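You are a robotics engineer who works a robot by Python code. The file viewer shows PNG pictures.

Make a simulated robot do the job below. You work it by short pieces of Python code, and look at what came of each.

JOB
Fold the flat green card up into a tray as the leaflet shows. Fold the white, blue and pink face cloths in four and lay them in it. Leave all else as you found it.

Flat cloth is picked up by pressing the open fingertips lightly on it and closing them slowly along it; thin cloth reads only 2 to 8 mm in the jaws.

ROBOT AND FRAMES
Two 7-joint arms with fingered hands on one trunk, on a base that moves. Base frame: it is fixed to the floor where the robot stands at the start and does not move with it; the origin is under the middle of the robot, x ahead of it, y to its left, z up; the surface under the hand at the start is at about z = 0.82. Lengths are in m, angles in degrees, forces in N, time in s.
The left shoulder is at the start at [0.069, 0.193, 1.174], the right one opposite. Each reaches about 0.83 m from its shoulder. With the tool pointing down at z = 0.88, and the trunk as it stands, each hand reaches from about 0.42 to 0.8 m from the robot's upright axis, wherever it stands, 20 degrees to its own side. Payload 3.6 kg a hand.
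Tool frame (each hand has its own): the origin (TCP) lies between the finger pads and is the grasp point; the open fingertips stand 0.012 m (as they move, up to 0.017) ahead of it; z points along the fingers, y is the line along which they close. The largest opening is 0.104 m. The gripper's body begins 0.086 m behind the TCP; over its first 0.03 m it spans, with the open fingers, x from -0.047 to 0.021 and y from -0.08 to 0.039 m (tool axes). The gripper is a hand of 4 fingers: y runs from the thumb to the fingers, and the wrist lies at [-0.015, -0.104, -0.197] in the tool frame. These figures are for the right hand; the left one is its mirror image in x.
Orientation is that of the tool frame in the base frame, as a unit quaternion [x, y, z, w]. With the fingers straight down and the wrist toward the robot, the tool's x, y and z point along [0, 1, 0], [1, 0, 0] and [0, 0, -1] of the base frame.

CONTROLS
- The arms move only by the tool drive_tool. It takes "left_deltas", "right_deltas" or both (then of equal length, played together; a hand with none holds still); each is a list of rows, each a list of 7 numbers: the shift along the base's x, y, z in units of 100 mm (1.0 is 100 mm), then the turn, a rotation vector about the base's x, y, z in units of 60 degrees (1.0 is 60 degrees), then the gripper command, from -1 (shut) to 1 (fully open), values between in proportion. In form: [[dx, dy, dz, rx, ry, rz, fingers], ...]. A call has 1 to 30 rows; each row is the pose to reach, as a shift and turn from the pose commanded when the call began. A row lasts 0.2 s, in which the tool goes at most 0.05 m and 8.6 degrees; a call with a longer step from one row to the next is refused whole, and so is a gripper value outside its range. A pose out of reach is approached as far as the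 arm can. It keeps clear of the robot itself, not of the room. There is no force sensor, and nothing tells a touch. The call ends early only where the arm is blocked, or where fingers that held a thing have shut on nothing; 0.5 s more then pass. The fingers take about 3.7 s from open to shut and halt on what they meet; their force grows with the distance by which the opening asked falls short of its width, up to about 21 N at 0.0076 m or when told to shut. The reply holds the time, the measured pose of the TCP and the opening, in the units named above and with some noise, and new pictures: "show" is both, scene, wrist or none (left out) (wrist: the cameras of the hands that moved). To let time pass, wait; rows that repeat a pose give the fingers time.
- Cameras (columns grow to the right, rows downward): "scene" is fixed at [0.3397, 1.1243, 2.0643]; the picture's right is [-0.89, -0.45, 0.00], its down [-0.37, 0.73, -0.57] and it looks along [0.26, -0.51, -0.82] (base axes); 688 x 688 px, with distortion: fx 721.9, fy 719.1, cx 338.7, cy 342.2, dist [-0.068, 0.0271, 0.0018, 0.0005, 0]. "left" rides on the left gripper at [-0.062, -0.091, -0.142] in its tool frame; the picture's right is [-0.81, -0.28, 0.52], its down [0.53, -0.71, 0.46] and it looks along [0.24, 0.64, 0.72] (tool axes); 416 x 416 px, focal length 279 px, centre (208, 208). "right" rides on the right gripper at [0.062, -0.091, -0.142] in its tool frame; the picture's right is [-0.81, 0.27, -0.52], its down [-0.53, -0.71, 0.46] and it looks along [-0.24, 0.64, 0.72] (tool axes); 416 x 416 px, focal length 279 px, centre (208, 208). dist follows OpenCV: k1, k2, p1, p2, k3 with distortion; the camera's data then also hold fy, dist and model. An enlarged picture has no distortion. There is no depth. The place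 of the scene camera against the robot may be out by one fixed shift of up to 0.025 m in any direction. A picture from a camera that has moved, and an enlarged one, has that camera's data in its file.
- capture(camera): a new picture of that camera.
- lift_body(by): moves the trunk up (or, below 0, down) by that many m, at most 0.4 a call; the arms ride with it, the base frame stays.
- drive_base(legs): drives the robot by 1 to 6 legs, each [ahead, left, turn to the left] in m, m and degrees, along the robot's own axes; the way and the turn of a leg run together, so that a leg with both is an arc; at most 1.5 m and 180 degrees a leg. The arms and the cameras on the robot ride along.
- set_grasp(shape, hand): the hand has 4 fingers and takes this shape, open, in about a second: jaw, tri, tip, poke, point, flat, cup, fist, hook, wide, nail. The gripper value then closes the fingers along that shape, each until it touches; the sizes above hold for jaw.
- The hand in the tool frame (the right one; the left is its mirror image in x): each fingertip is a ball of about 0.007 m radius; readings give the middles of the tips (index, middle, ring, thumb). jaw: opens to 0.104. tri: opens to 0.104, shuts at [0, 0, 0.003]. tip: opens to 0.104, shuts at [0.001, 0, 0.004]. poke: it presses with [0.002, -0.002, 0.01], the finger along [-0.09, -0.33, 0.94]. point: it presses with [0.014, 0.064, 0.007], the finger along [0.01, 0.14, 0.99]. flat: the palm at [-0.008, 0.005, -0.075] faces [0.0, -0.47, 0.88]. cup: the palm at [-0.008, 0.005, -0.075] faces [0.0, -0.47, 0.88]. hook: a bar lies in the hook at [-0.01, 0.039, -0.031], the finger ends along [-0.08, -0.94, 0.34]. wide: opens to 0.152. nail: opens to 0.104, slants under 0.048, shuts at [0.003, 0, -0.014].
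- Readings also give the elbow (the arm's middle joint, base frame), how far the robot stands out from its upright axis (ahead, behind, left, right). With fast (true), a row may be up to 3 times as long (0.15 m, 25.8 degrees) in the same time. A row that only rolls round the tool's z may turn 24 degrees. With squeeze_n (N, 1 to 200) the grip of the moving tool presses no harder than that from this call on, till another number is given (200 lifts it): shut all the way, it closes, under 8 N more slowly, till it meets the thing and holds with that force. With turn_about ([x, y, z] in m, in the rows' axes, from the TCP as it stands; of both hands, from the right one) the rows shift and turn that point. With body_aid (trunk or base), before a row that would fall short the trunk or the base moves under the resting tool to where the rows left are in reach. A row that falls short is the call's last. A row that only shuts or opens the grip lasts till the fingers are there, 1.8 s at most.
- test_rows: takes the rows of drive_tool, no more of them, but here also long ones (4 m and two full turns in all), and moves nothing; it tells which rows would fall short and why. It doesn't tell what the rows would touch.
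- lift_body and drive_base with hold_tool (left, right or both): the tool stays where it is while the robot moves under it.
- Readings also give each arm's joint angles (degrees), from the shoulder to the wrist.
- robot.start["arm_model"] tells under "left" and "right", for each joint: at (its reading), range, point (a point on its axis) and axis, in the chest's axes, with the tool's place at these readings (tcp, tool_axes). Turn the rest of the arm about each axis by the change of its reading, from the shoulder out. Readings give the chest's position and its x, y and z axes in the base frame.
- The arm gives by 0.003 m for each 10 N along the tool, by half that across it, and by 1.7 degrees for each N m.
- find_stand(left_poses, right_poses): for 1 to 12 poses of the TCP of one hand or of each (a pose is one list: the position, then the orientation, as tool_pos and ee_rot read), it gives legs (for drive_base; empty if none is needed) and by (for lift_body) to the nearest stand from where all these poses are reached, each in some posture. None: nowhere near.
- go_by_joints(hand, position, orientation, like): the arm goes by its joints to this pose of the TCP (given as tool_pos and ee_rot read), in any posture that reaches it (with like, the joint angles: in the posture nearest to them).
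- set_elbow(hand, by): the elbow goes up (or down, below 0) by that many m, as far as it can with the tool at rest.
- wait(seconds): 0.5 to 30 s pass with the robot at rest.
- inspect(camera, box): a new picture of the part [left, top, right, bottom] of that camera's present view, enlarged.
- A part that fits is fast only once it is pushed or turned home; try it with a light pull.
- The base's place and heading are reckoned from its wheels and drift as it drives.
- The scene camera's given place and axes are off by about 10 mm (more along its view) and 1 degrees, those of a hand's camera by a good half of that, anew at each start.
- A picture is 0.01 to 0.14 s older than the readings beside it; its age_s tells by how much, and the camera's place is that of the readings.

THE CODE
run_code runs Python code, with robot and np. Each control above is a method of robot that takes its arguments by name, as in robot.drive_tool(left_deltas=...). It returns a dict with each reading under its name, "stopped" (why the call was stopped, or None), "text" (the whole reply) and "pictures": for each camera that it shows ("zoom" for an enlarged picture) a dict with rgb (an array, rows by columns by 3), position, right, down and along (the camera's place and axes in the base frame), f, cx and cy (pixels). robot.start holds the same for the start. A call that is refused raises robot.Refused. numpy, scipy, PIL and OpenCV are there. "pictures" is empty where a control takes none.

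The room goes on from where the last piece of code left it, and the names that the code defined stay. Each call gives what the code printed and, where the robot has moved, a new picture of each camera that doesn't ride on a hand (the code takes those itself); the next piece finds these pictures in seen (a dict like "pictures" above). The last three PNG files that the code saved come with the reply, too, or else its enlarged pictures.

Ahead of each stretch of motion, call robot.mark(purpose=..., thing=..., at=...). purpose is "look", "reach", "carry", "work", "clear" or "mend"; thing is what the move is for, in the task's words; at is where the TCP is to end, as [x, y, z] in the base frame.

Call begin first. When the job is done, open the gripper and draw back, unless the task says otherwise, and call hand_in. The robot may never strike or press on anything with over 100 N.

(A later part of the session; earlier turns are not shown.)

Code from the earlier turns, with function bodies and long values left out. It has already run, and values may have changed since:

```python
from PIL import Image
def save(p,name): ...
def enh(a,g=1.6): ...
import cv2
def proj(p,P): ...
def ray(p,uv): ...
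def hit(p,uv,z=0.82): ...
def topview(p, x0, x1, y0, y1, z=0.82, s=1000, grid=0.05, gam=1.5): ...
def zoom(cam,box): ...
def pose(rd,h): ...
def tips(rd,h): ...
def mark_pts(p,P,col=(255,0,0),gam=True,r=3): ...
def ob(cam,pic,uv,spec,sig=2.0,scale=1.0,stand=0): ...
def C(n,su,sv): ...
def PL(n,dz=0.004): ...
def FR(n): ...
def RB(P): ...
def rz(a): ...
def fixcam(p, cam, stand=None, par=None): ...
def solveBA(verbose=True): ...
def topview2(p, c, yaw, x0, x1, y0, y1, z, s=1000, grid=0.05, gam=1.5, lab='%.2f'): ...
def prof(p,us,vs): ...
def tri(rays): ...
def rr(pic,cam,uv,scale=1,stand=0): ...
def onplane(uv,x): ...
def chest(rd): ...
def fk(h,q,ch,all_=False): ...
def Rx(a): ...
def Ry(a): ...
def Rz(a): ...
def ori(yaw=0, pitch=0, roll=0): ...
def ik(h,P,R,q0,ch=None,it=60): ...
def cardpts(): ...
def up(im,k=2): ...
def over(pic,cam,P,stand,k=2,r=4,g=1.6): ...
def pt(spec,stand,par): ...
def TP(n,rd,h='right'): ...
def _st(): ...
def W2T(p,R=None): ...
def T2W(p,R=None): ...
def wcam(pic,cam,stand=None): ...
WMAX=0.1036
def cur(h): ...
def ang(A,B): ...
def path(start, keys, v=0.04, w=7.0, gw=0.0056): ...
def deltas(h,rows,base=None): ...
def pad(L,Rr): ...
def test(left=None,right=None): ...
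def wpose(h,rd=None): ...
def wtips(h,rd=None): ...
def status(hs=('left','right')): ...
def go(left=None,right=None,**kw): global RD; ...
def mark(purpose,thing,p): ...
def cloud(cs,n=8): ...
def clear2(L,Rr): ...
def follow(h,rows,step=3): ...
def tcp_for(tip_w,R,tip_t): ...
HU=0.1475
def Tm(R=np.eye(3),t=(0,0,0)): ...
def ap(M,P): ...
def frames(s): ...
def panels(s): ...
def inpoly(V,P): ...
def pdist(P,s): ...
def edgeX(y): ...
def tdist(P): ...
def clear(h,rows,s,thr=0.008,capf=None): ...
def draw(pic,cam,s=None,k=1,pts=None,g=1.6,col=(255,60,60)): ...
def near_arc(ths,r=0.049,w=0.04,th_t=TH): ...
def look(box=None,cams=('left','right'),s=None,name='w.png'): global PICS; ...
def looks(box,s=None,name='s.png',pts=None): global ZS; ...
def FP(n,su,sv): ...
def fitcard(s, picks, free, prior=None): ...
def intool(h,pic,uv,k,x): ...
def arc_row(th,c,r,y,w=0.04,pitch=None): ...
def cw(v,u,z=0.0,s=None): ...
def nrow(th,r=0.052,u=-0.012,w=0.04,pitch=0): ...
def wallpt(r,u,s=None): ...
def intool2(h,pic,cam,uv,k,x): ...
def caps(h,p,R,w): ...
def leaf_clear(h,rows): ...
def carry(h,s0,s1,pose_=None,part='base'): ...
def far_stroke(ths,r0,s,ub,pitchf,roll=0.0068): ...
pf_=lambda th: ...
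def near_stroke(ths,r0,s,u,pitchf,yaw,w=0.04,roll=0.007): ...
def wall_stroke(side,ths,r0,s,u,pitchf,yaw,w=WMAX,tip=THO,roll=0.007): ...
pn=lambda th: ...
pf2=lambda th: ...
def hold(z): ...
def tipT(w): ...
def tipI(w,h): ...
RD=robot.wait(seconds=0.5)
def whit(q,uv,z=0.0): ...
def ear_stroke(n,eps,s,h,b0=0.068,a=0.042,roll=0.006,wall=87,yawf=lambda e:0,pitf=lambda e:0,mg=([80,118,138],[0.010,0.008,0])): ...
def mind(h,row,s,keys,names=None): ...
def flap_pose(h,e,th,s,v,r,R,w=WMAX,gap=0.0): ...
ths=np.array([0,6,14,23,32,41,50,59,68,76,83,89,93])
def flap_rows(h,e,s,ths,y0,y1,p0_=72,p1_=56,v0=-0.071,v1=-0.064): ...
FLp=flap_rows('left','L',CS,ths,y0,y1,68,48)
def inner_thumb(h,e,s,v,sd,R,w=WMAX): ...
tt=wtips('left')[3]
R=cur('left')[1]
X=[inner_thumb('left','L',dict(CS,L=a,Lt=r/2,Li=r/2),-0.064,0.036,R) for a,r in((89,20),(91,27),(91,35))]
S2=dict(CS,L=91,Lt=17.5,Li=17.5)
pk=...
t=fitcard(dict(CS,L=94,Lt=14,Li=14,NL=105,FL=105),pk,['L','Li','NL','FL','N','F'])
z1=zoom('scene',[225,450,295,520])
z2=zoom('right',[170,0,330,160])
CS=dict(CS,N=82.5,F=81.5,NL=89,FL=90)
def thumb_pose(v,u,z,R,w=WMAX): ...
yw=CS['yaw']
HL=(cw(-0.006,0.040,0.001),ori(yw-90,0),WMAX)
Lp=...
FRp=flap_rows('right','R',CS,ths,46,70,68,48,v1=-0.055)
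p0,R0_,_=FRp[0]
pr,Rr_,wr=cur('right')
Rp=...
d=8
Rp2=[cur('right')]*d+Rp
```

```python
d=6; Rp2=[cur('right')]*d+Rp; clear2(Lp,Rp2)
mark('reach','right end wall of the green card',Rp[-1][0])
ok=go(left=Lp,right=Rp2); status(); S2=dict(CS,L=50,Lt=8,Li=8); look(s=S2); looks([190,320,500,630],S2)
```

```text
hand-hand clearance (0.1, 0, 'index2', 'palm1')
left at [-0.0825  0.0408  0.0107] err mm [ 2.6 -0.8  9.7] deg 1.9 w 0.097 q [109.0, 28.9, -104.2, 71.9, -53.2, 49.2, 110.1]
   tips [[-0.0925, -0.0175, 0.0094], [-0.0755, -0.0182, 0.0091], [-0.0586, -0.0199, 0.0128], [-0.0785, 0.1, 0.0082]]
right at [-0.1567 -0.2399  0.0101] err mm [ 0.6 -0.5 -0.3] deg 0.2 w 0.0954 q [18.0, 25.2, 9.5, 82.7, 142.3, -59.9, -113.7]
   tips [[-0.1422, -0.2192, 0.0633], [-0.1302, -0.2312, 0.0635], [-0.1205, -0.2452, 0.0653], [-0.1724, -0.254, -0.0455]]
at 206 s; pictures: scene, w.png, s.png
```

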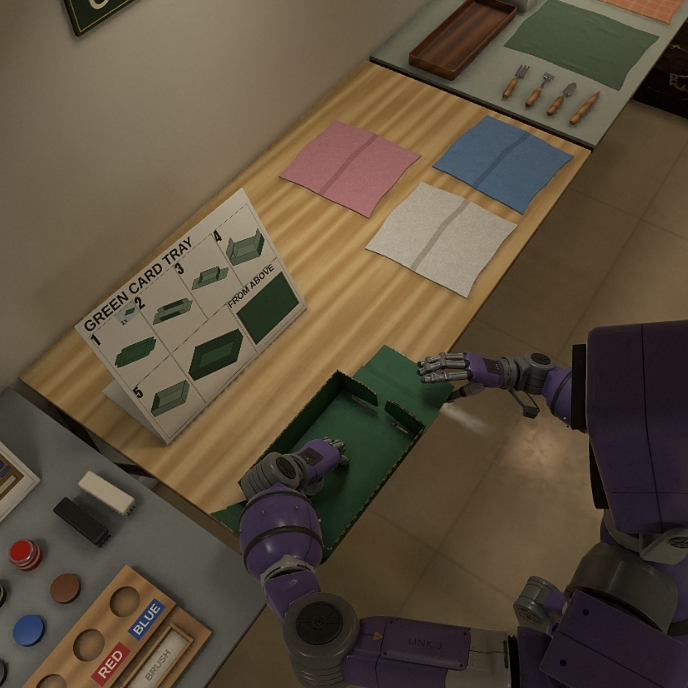

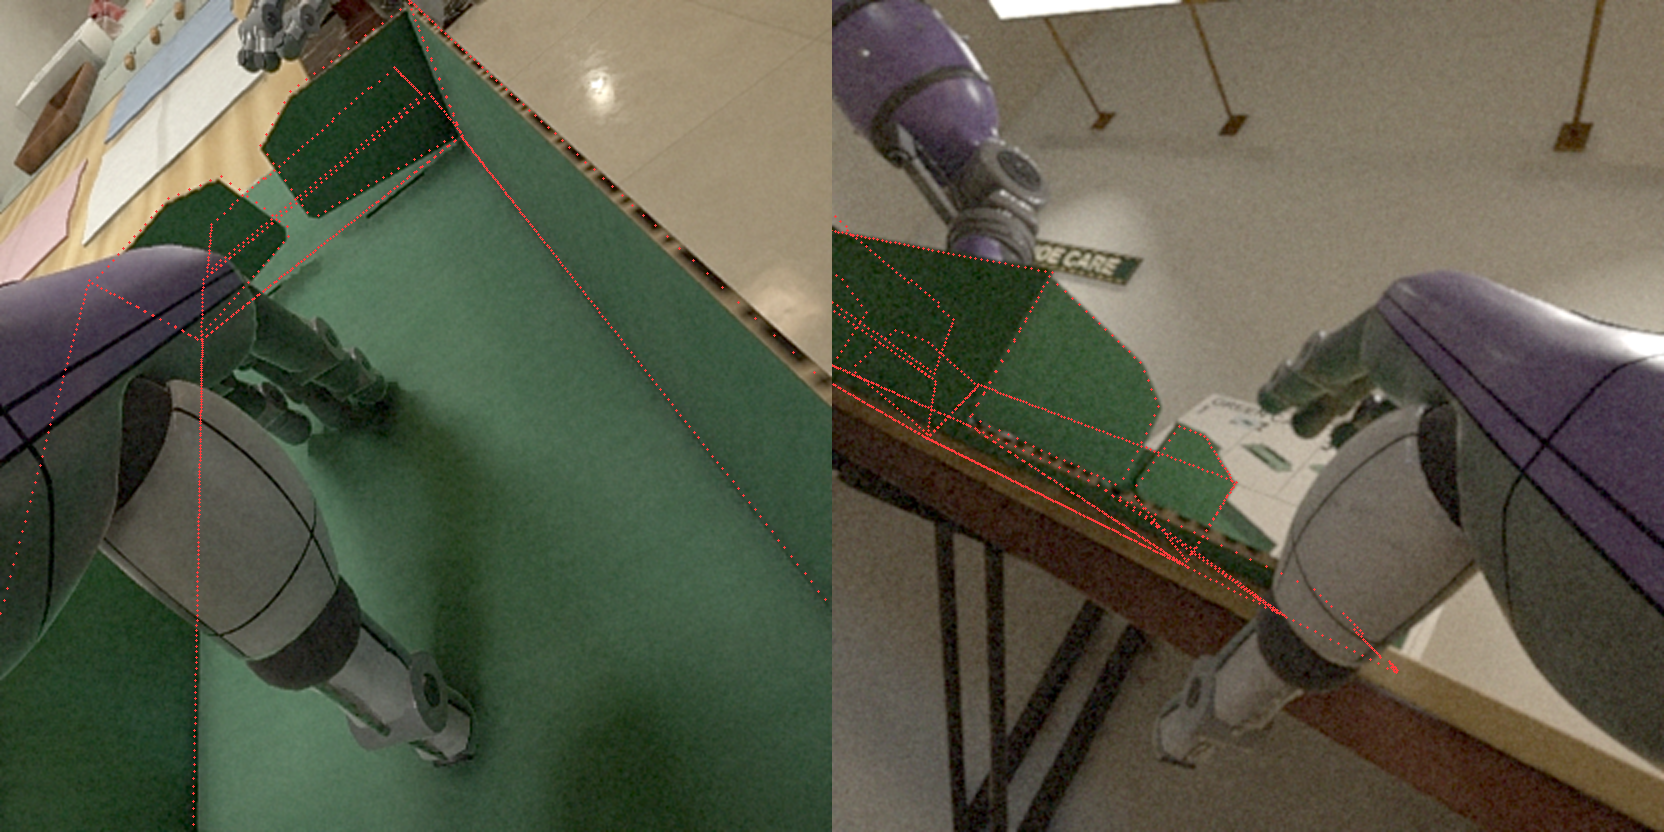

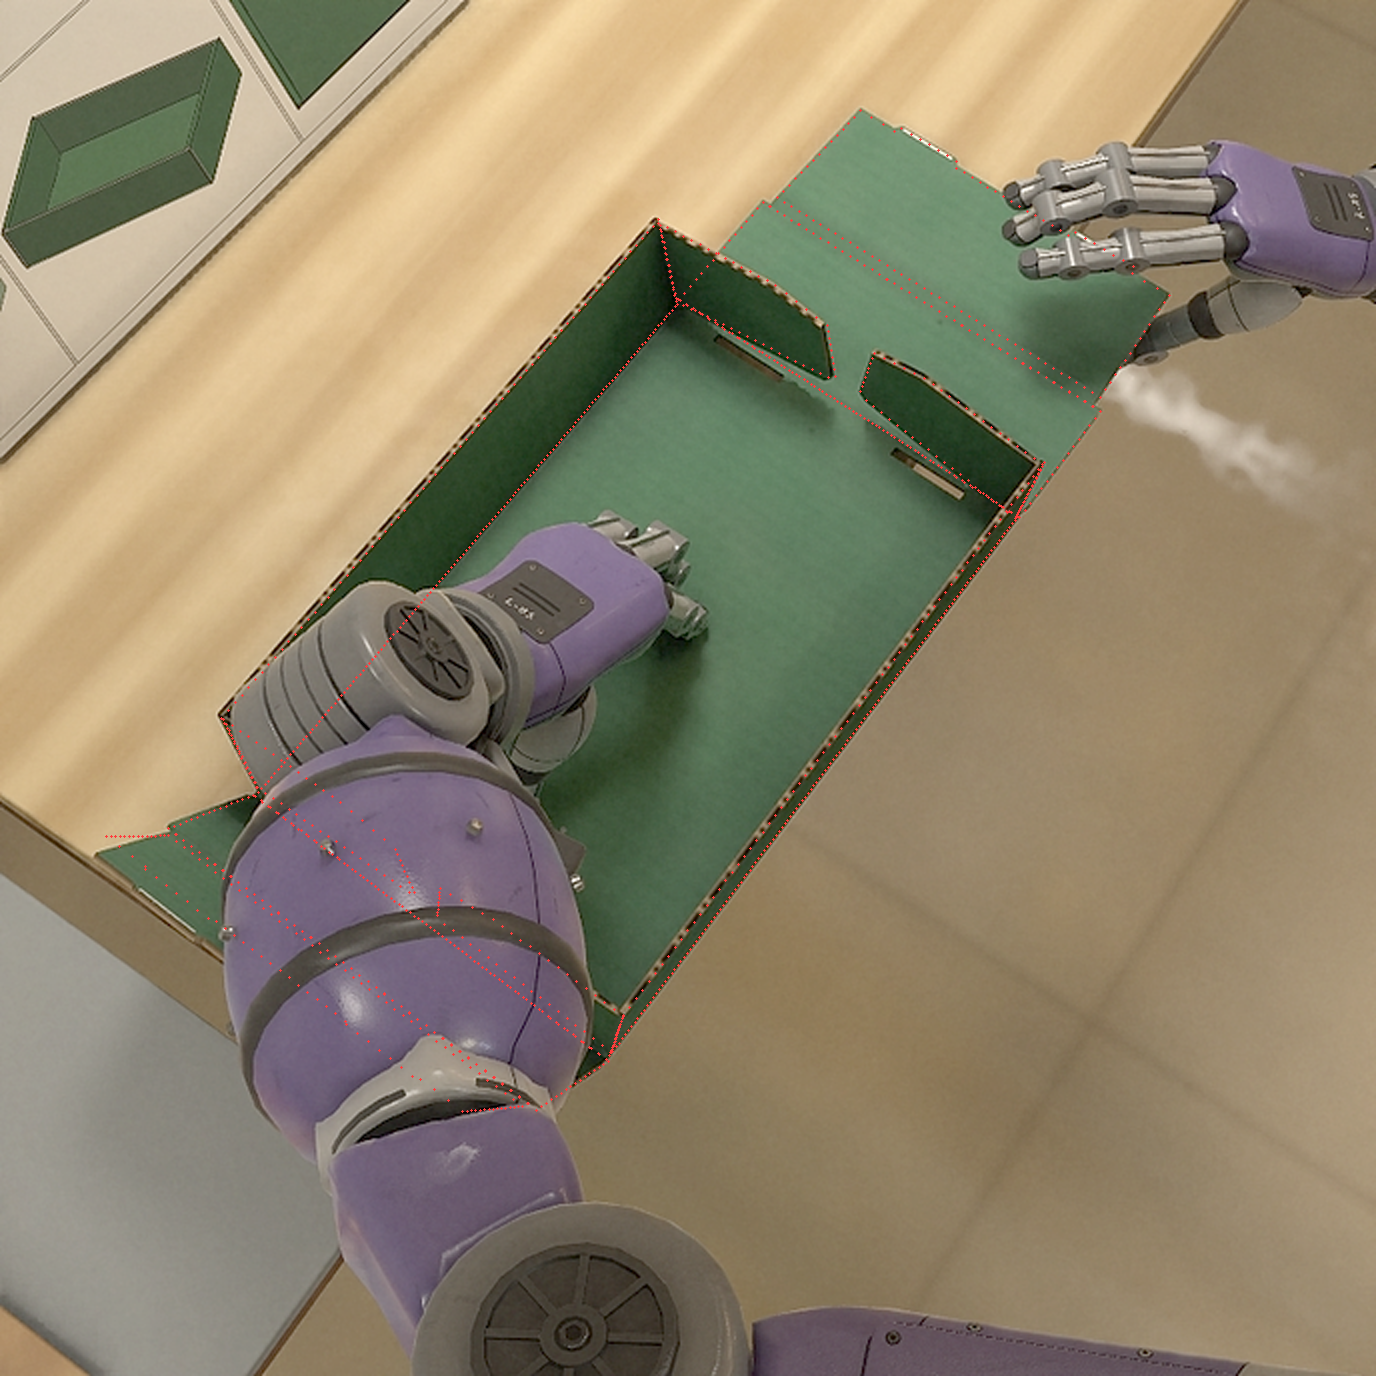

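```python
pk=[(ZS,'scene',2,[((95,855),'inner',1,1),((168,825),'outer',1,1),((861,108),'inner',-1,1),((1168,293),'inner',-1,-1),((1101,409),'outer',-1,-1),((763,201),'outer',-1,1),((657,219),'wall',-1,1),((1042,462),'wall',-1,-1),((219,714),'wall',1,1),((622,1015),'wall',1,-1)])]
CS=fitcard(dict(CS,L=50,Lt=4,Li=4),pk,['x','y','yaw','L','Li','N','F'])
print(T2W(np.array(RD['right_elbow']),np.eye(3))[0],T2W(np.array(RD['left_elbow']),np.eye(3))[0])
def roll_rows(h,e,s,tab,v0=-0.02):
    # tab rows: theta, rho, s on inner panel, thumb (u',z)
    su=1 if e=='L' else -1; rows=[]; st=[]
    for th,rho,sd,tu,tz in tab:
        t=dict(s,**{e:th,e+'t':rho/2,e+'i':rho/2}); st.append(t)
        P=ap(frames(t)[e+'i'],[v0,su*sd,-0.0083]); Q=cw(v0,su*(HU+tu),tz,s); d=P-Q; D=np.linalg.norm(d)
        pit=np.degrees(np.arcsin(d[2]/D)); R=ori(s['yaw']-su*90,pit); w=D-0.015
        rows.append(((P+Q)/2-R@[0,0,0.0035],R,w))
    return rows,st
TAB=[(40,6,0.052,0.158,0.028),(52,8,0.052,0.137,0.036),(64,10,0.052,0.112,0.046),(75,13,0.052,0.086,0.054),(83,18,0.052,0.066,0.057),(86,28,0.052,0.051,0.056),(87,40,0.051,0.037,0.053),(87,52,0.050,0.026,0.051),(87,64,0.049,0.018,0.050),(87,76,0.048,0.0135,0.050),(87.5,88,0.047,0.0105,0.050),
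     (88,99,0.046,0.009,0.050),(88.5,110,0.045,0.008,0.050),(89,120,0.044,0.0075,0.050),(89.5,130,0.043,0.007,0.050),(90,139,0.042,0.007,0.049),(90,147,0.041,0.007,0.049),(90,155,0.040,0.007,0.048),(90,163,0.039,0.007,0.047),(90,171,0.038,0.007,0.046),(90,180,0.037,0.007,0.044)]
RR,RS=roll_rows('right','R',CS,TAB)
for x,r_,t_ in zip(TAB,RR,RS):
    print(x[:2],r_[0].round(3),'pitch',round(np.degrees(np.arcsin(r_[1][2,1]))),'w',round(r_[2],4),end=' '); clear('right',[r_],t_,0.004)
clear2(None,RR)
```

```text
{'x': (-0.0818, 0.0003), 'y': (0.0011, 0.0003), 'yaw': (-4.2, 0.1), 'L': (50.6, 0.6), 'Li': (3.1, 1.3), 'N': (82.2, 0.5), 'F': (80.1, 0.5)}
res mm [0.4 0.1 0.7 0.6 0.2 0.4 0.6 0.6 0.7 0.2]
[-0.57806642 -0.32848825  0.0713    ] [-0.27468953  0.31798716  0.3023    ]
(40, 6) [-0.122 -0.274  0.056] pitch 40 w 0.0645 right near: {'Ri': (-0.008, 0, 'mid2')}
(52, 8) [-0.121 -0.254  0.07 ] pitch 46 w 0.0716 right near: {'Ri': (-0.0031, 0, 'mid2')}
(64, 10) [-0.119 -0.23   0.082] pitch 49 w 0.0741 right near: {'Ri': (-0.0003, 0, 'index2')}
(75, 13) [-0.117 -0.204  0.09 ] pitch 49 w 0.0742 right near: {'Ri': (-0.0004, 0, 'index2')}
(83, 18) [-0.115 -0.183  0.093] pitch 48 w 0.0753 right near: {'Ri': (-0.0004, 0, 'index2')}
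(86, 28) [-0.114 -0.168  0.092] pitch 48 w 0.0756 right near: {'Ri': (-0.0005, 0, 'index2')}
(87, 40) [-0.113 -0.154  0.088] pitch 47 w 0.0728 right near: {'Ri': (-0.0005, 0, 'index2')}
(87, 52) [-0.113 -0.144  0.083] pitch 46 w 0.0678 right near: {'Ri': (-0.0005, 0, 'index2')}
(87, 64) [-0.112 -0.137  0.079] pitch 43 w 0.062 right near: {'Ri': (-0.0005, 0, 'mid2')}
(87, 76) [-0.112 -0.132  0.074] pitch 37 w 0.0564 right near: {'R': (0.0029, 0, 'th2'), 'Ri': (-0.0005, 0, 'index2')}
(87.5, 88) [-0.111 -0.128  0.069] pitch 29 w 0.0514 right near: {'NR': (0.0015, 0, 'th2'), 'R': (0.0003, 0, 'th2'), 'Ri': (-0.0005, 0, 'index2')}
(88, 99) [-0.111 -0.126  0.065] pitch 22 w 0.0472 right near: {'NR': (-0.0001, 0, 'th2'), 'R': (-0.0009, 0, 'th2'), 'Ri': (-0.0004, 0, 'mid2')}
(88.5, 110) [-0.111 -0.125  0.06 ] pitch 13 w 0.043 right near: {'NR': (-0.0011, 0, 'th2'), 'R': (-0.0015, 0, 'th2'), 'Ri': (-0.0004, 0, 'mid2')}
(89, 120) [-0.111 -0.125  0.056] pitch 6 w 0.0393 right near: {'NR': (-0.0017, 0, 'th2'), 'R': (-0.0016, 0, 'th2'), 'Ri': (-0.0004, 0, 'index2')}
(89.5, 130) [-0.111 -0.126  0.052] pitch -2 w 0.0353 right near: {'NR': (-0.0023, 0, 'th2'), 'R': (-0.0018, 0, 'th2'), 'Ri': (-0.0004, 0, 'mid2')}
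(90, 139) [-0.111 -0.128  0.049] pitch -8 w 0.0319 right near: {'NR': (-0.0023, 0, 'th2'), 'R': (-0.0014, 0, 'th2'), 'Rt': (0.0039, 0, 'th2'), 'Ri': (-0.0004, 0, 'mid2')}
(90, 147) [-0.111 -0.13   0.047] pitch -14 w 0.0284 right near: {'NR': (-0.0024, 0, 'th2'), 'R': (-0.0014, 0, 'th2'), 'Rt': (0.0025, 0, 'th2'), 'Ri': (-0.0004, 0, 'mid2')}
(90, 155) [-0.112 -0.132  0.045] pitch -19 w 0.0245 right near: {'NR': (-0.0024, 0, 'th2'), 'R': (-0.0015, 0, 'th2'), 'Rt': (0.0017, 0, 'th2'), 'Ri': (-0.0003, 0, 'mid2')}
(90, 163) [-0.112 -0.134  0.043] pitch -24 w 0.0205 right near: {'NR': (-0.0024, 0, 'th2'), 'R': (-0.0015, 0, 'th2'), 'Rt': (0.0006, 0, 'th2'), 'Ri': (-0.0003, 0, 'index2')}
(90, 171) [-0.112 -0.136  0.041] pitch -30 w 0.0162 right near: {'NR': (-0.0025, 0, 'th2'), 'R': (-0.0015, 0, 'th2'), 'Rt': (-0.0007, 0, 'th2'), 'Ri': (-0.0003, 0, 'index2')}
(90, 180) [-0.112 -0.139  0.04 ] pitch -35 w 0.0109 right near: {'NR': (-0.0029, 0, 'th2'), 'R': (-0.0023, 0, 'th1'), 'Rt': (-0.0023, 0, 'th1'), 'Ri': (-0.0003, 0, 'mid2')}
hand-hand clearance (0.038, 20, 'mid0', 'mid0')
at 206 s; pictures: none, as the robot has not moved
```

```python
FRp=flap_rows('right','R',CS,ths,46,70,68,48,v1=-0.055)
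Xs=[inner_thumb('right','R',dict(CS,R=a,Rt=r/2,Ri=r/2),-0.055,0.036,FRp[-1][1]) for a,r in((89,20),)]
mark('work','right end wall of the green card',Xs[-1][0])
ok=go(right=FRp[:-1]+Xs); status(); S2=dict(CS,R=88,Rt=11,Ri=11); look(s=S2); looks([230,290,510,570],S2)
print(T2W(np.array(RD['right_elbow']),np.eye(3))[0])
```

```text
left at [-0.0822  0.0409  0.0112] err mm [ 2.9 -0.7 10.2] deg 1.8 w 0.0941 q [109.2, 29.0, -104.3, 72.0, -53.3, 49.4, 110.1]
   tips [[-0.0925, -0.0173, 0.0097], [-0.0755, -0.0181, 0.0095], [-0.0586, -0.0199, 0.0133], [-0.0792, 0.0979, 0.008]]
right at [-0.1319 -0.1059  0.1553] err mm [-0.1 -1.8  0.3] deg 0.4 w 0.0921 q [47.3, 51.1, -23.4, 108.3, 122.7, -40.3, -65.1]
   tips [[-0.1203, -0.0656, 0.1966], [-0.1045, -0.0716, 0.1966], [-0.0896, -0.0797, 0.1991], [-0.1475, -0.1405, 0.1125]]
[-0.46523314 -0.4284565   0.1683    ]
at 210 s; pictures: scene, w.png, s.png
```

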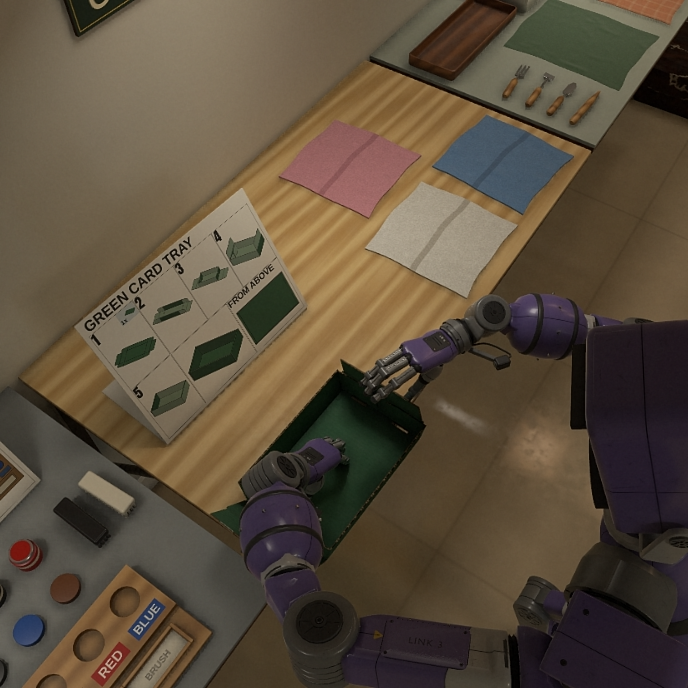

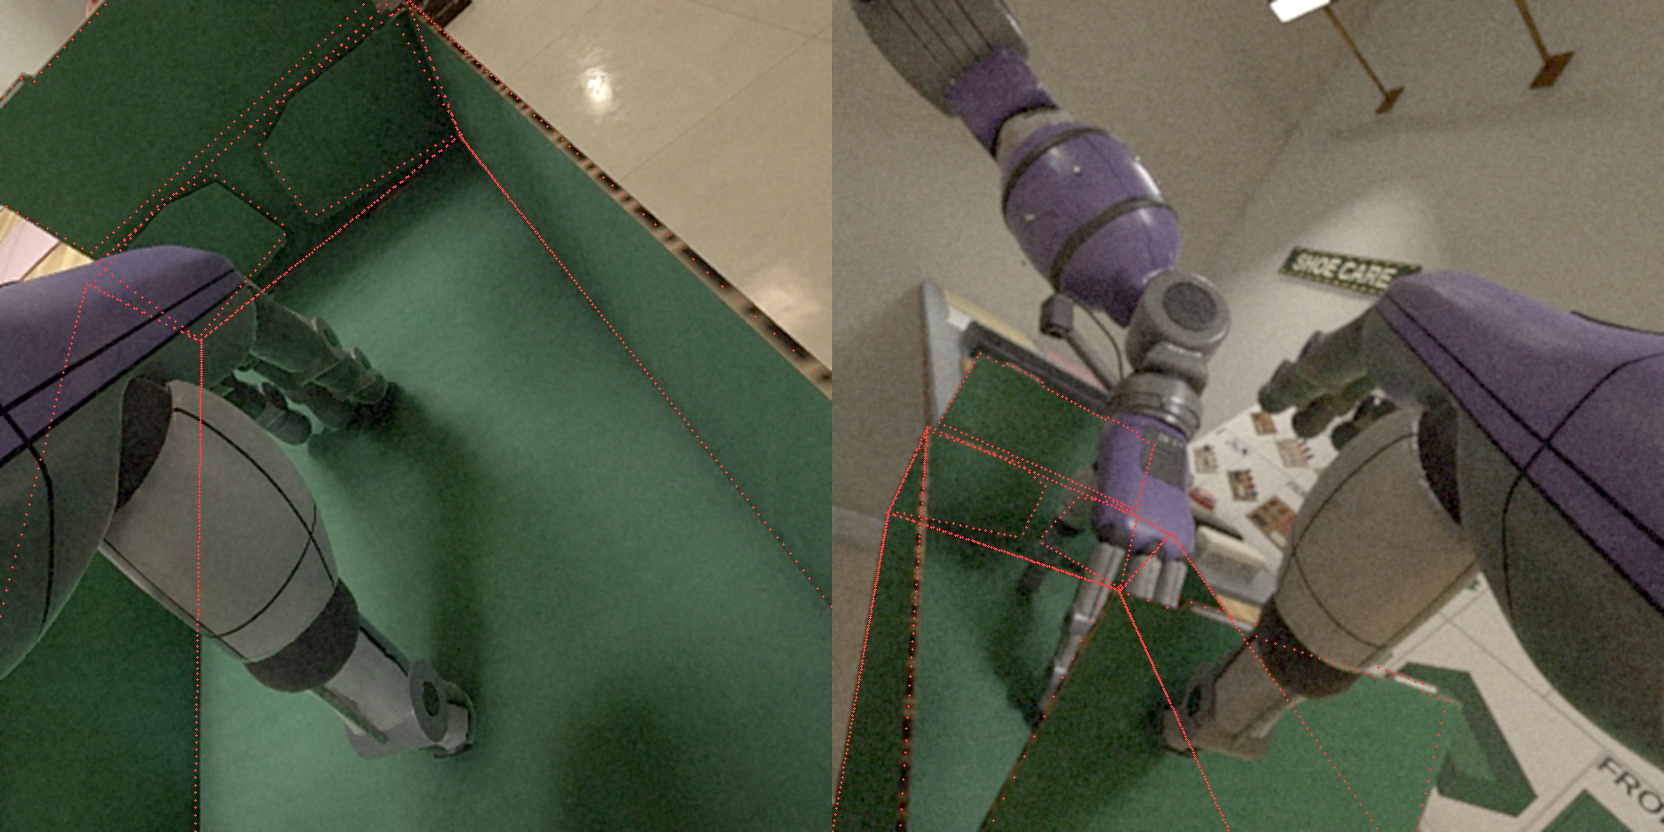

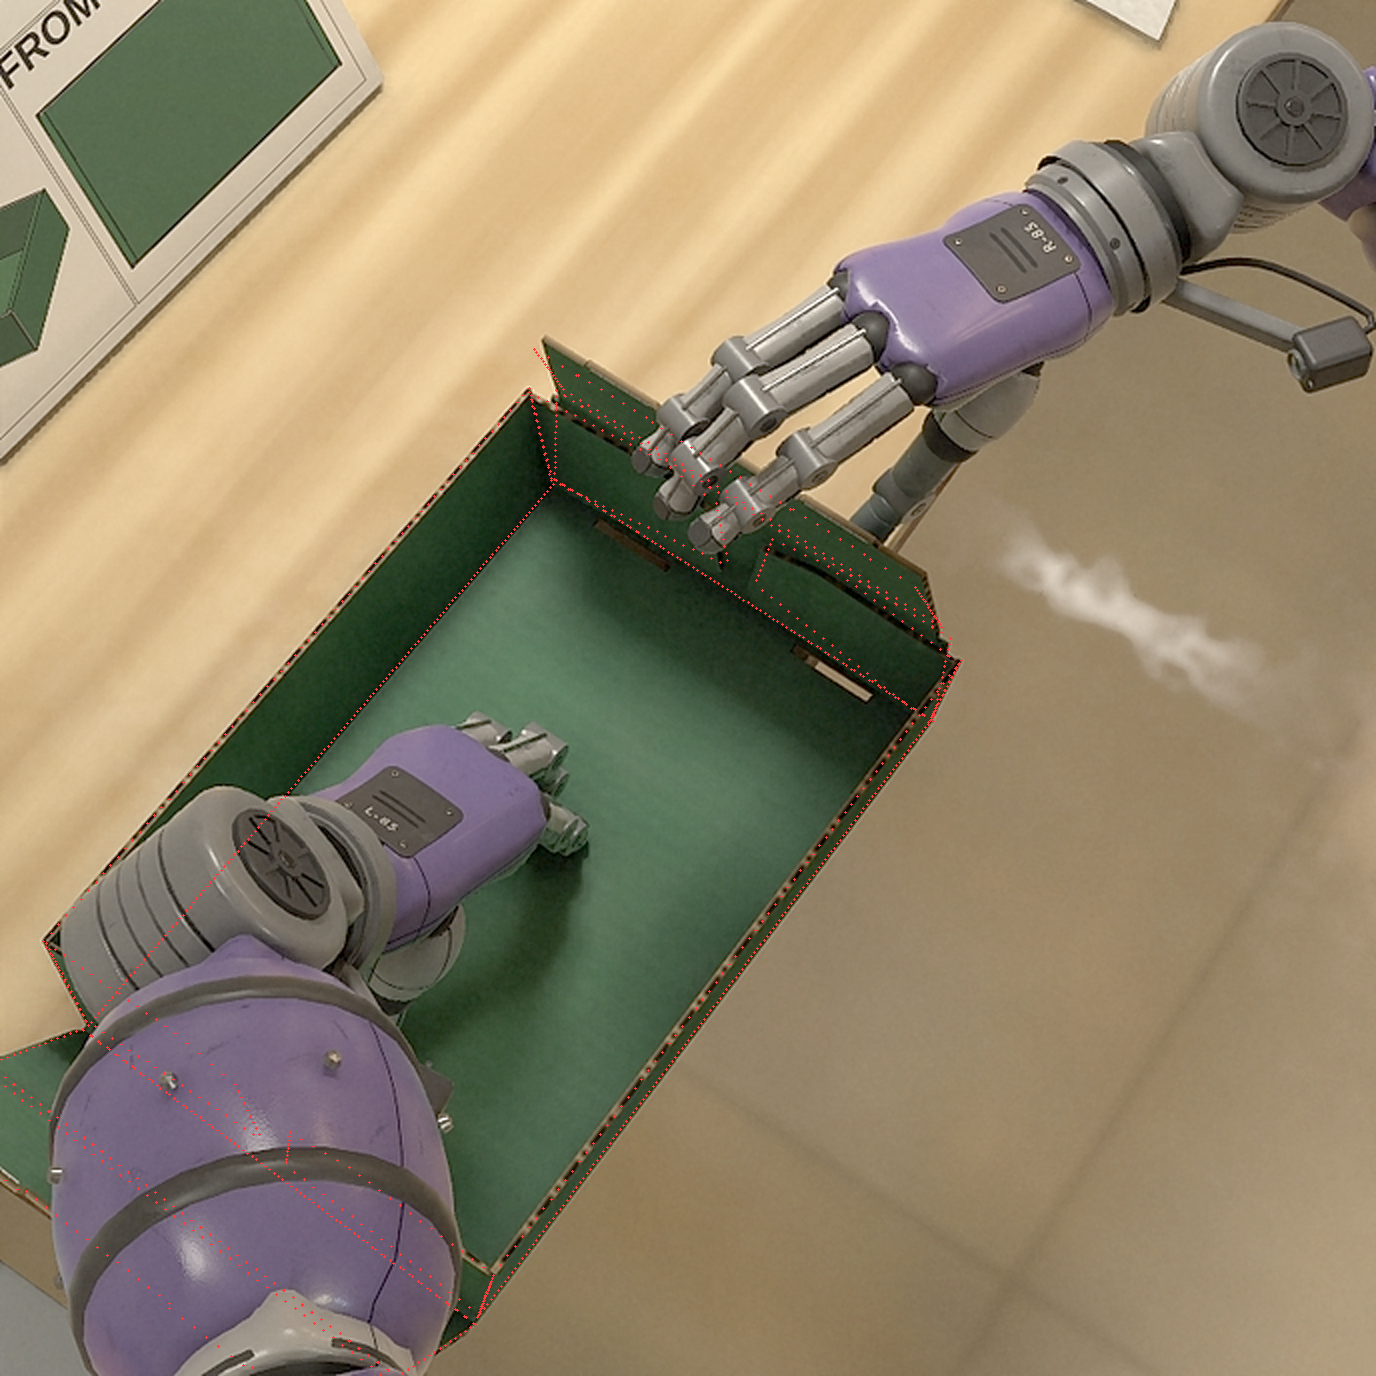

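```python
TAB=[(37,5,0.052,0.160,0.026),(50,7,0.052,0.140,0.036)]+TAB[2:]
RR,RS=roll_rows('right','R',CS,TAB); p0,R0_,w0=RR[0]; yw=CS['yaw']
def finger_pose(h,v,u,z,R,w): return (tcp_for(cw(v,u,z),R,tipI(w,h)),R,w)
Rp=path(cur('right'),[(*FRp[10],0.02),(*FRp[8],0.02),(*thumb_pose(-0.05,-0.232,0.083,ori(yw+74,48)),0.02),finger_pose('right',-0.03,-0.225,0.142,ori(yw+85,45),0.084),finger_pose('right',-0.026,-0.262,0.115,ori(yw+90,42),0.072),(p0,R0_,w0,0.02)])
print(len(Rp),[(r_[0]+r_[1]@[-0.015,-0.104,-0.197]).round(3).tolist() for r_ in Rp[-3:]+RR[1:3]])
for a,r in((44,4),(50,7),(56,12)): clear('right',Rp[7:],dict(CS,R=a,Rt=r/2,Ri=r/2),0.012)
q=np.array(RD['right_joint angles']); ch=chest(RD)
for i,(p,R,w) in enumerate(Rp+RR[1:]):
    q,e,m=ik('right',*W2T(p,R),q,ch,it=14); pts=fk('right',q,ch,True)[2]
    if i%3==0: print(i,q.round(0),round(e,3),[T2W(x,np.eye(3))[0].round(2).tolist() for x in pts[3:6]])
test(right=Rp+RR[1:])
```

```text
13 [[-0.124, -0.502, 0.164], [-0.123, -0.492, 0.152], [-0.122, -0.481, 0.142], [-0.122, -0.47, 0.134], [-0.12, -0.447, 0.134]]
right near: {'Ri': (0.0008, 5, 'mid1')}
right near: {}
right near: {}
0 [ 41.  46. -13. 108. 119. -46. -64.] 0.0 [[-0.48, -0.41, 0.14], [-0.39, -0.4, 0.15], [-0.21, -0.33, 0.2]]
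3 [ 36.  35.   5. 101. 113. -65. -66.] 0.0 [[-0.5, -0.37, 0.1], [-0.4, -0.39, 0.11], [-0.22, -0.38, 0.18]]
6 [ 49.  38.   3.  79. 117. -88. -76.] 0.0 [[-0.45, -0.38, 0.13], [-0.35, -0.41, 0.13], [-0.17, -0.44, 0.18]]
9 [  64.   42.  -10.   55.  120. -102.  -89.] 0.0 [[-0.4, -0.4, 0.18], [-0.32, -0.44, 0.16], [-0.13, -0.5, 0.17]]
12 [ 64.  42. -17.  51. 118. -99. -95.] 0.0 [[-0.4, -0.39, 0.18], [-0.31, -0.43, 0.15], [-0.12, -0.48, 0.14]]
15 [ 59.  35. -10.  63. 121. -94. -87.] 0.0 [[-0.4, -0.37, 0.15], [-0.31, -0.4, 0.13], [-0.12, -0.42, 0.14]]
18 [ 57.  31. -11.  71. 116. -88. -82.] 0.0 [[-0.4, -0.35, 0.13], [-0.31, -0.37, 0.12], [-0.11, -0.37, 0.14]]
21 [ 59.  32. -17.  77. 109. -83. -76.] 0.0 [[-0.4, -0.35, 0.14], [-0.3, -0.36, 0.13], [-0.11, -0.33, 0.17]]
24 [ 69.  38. -35.  87.  95. -78. -60.] 0.0 [[-0.37, -0.37, 0.18], [-0.28, -0.35, 0.18], [-0.11, -0.27, 0.23]]
27 [ 84.  39. -57.  89.  84. -79. -45.] 0.0 [[-0.34, -0.37, 0.22], [-0.25, -0.33, 0.23], [-0.1, -0.2, 0.26]]
30 [ 97.  35. -75.  88.  80. -82. -36.] 0.0 [[-0.31, -0.35, 0.26], [-0.22, -0.3, 0.26], [-0.1, -0.15, 0.27]]
test 33 rows: every row is in reach
right fingertips at the last pose, as now bent (base frame): [[0.582, 0.548, 0.825], [0.599, 0.546, 0.824], [0.616, 0.545, 0.826], [0.572, 0.456, 0.891]]
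at 212 s; pictures: scene
```

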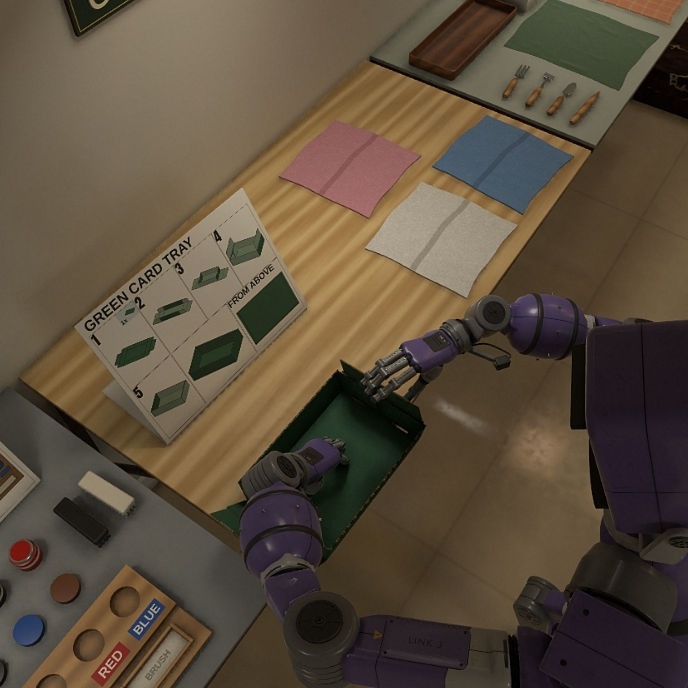

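```python
mark('reach','right inner wall of the green card',p0)
ok=go(right=Rp)
if ok:
    mark('work','right inner wall of the green card',RR[9][0]); ok=go(right=RR[1:10])
status(); look(s=RS[9]); looks([230,290,510,570],RS[9]); print(TAB[9])
```

```text
left at [-0.0819  0.0414  0.011 ] err mm [ 3.1 -0.2 10. ] deg 1.6 w 0.0937 q [109.2, 28.8, -104.4, 71.7, -53.4, 49.4, 110.2]
   tips [[-0.0922, -0.0169, 0.0093], [-0.0747, -0.0196, 0.0085], [-0.0583, -0.0195, 0.0128], [-0.0791, 0.0982, 0.0081]]
right at [-0.1114 -0.1325  0.0753] err mm [ 0.2 -0.8  1. ] deg 0.4 w 0.0574 q [62.7, 39.5, -29.9, 76.7, 120.1, -75.1, -80.3]
   tips [[-0.1152, -0.102, 0.0935], [-0.0981, -0.1019, 0.0958], [-0.0814, -0.1063, 0.0982], [-0.1135, -0.1592, 0.0508]]
(87, 76, 0.048, 0.0135, 0.05)
at 219 s; pictures: scene, w.png, s.png
```

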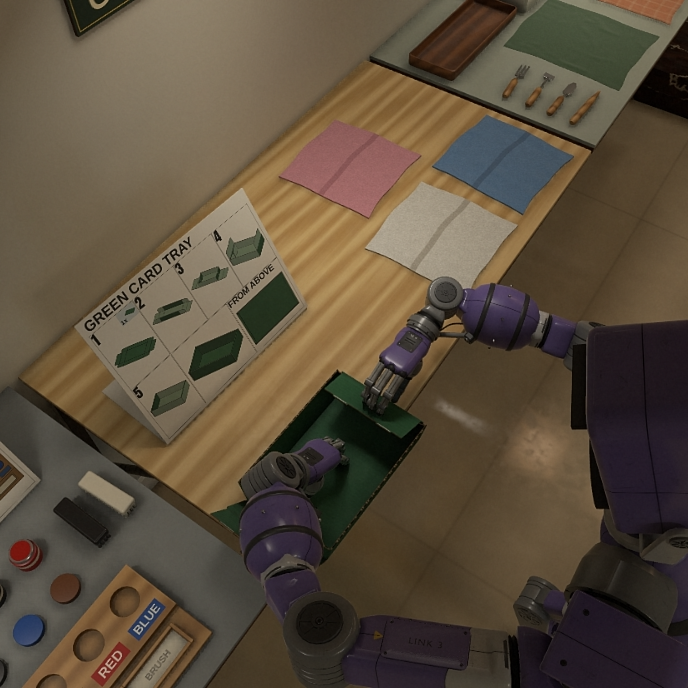

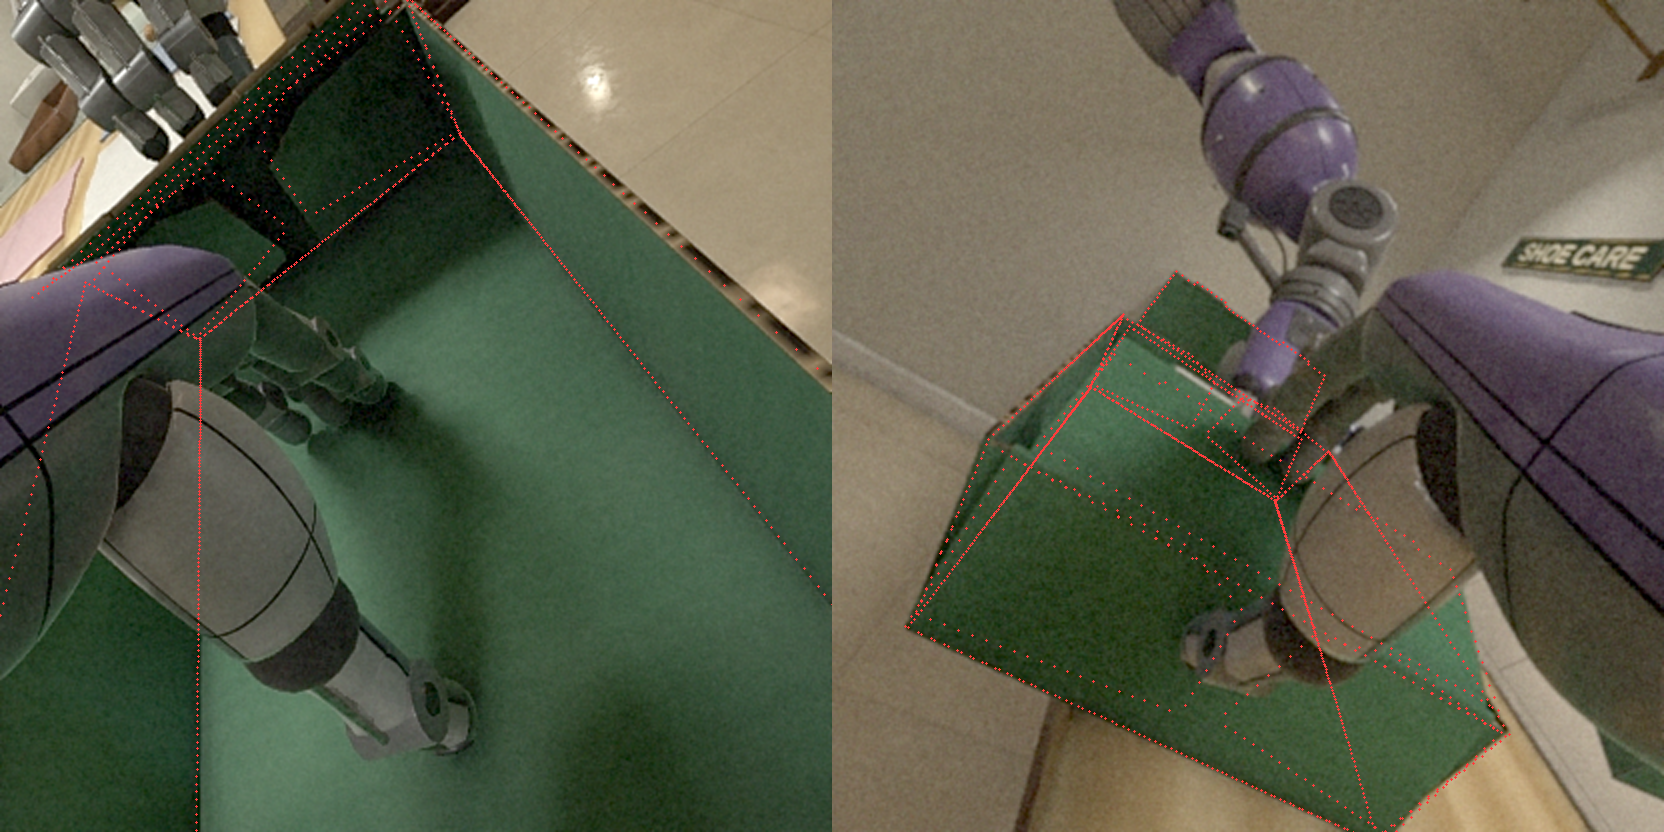

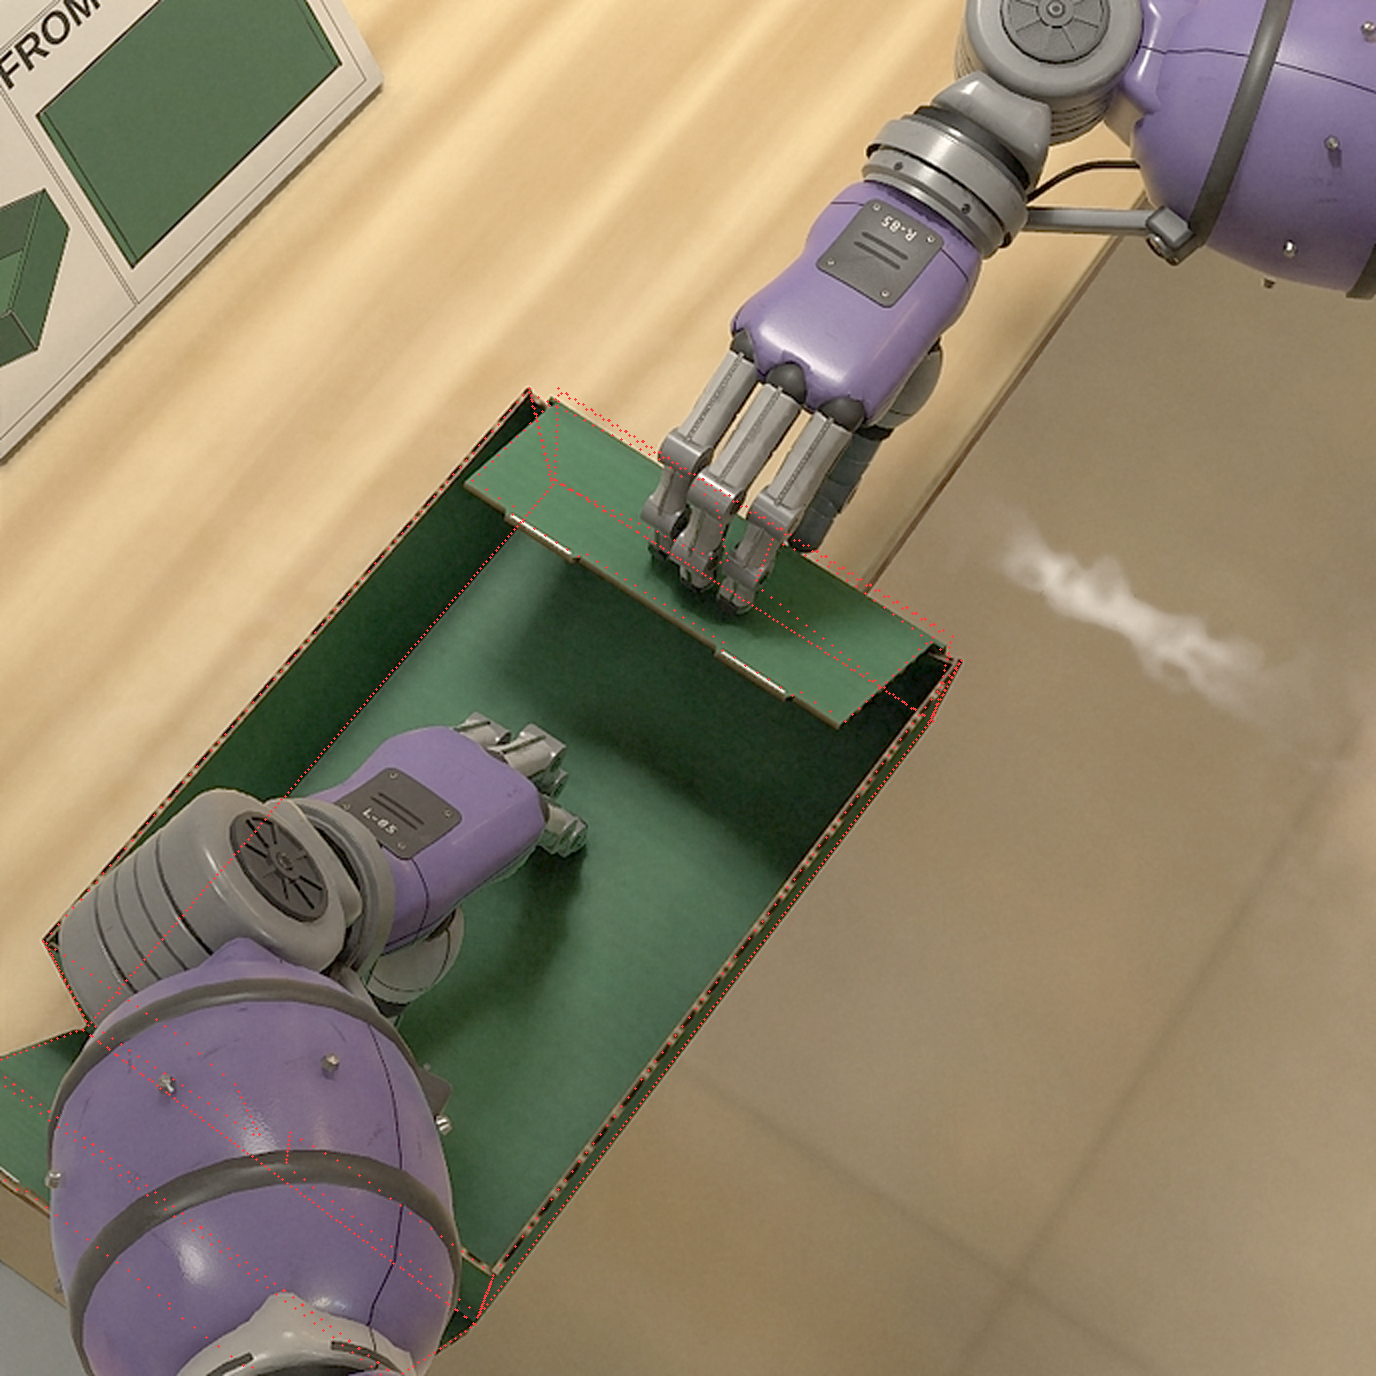

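```python
pk=[(ZS,'scene',2,[((465,485),'inner',-1,1),((839,725),'inner',-1,-1),((945,647),'outer',-1,-1),((553,400),'outer',-1,1),((529,390),'wall',-1,1),((962,661),'wall',-1,-1)]),(PICS['left'],'left',2,[((268,162),'ear2',-1,-1),((211,197),'ear2',-1,1),((282,255),'ear3',-1,1)]),(PICS['right'],'right',2,[((1128-832,332),'inner',-1,-1),((1002-832,452),'outer',-1,-1),((987-832,437),'wall',-1,-1),((1507-832,734),'outer',-1,1)])]
t=fitcard(dict(CS,R=90,Rt=36,Ri=36,NR=95,FR=100),pk,['R','Rt','Ri','NR','FR','N','F'])
for x in wtips('right'): print((np.linalg.inv(frames(t)['Ri'])@np.r_[x,1]).round(4),(np.linalg.inv(frames(t)['R'])@np.r_[x,1]).round(4))
z1=zoom('right',[50,170,170,290]); z2=zoom('left',[60,0,260,200])
Image.fromarray(np.hstack([draw(z1,'right',t,2),draw(z2,'left',t,2,g=2.2)])).save('w.png')
```

```text
{'R': (91.0, 0.5), 'Rt': (61.1, 30.1), 'Ri': (4.0, 33.1), 'NR': (106.5, 1.2), 'FR': (104.6, 1.2), 'N': (81.5, 0.3), 'F': (80.1, 0.3)}
res mm [1.4 0.7 0.9 1.7 0.6 0.4 0.5 2.4 1.6 4.4 4.5 0.4 6.8]
[-0.0258 -0.0426 -0.0078  1.    ] [-0.0258 -0.0934  0.0406  1.    ]
[-0.0087 -0.0448 -0.0094  1.    ] [-0.0087 -0.0957  0.0419  1.    ]
[ 0.0082 -0.0428 -0.0129  1.    ] [ 0.0082 -0.0981  0.0386  1.    ]
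[-0.0199  0.0268  0.0082  1.    ] [-0.0199 -0.0497 -0.0156  1.    ]
at 221 s; pictures: w.png
```

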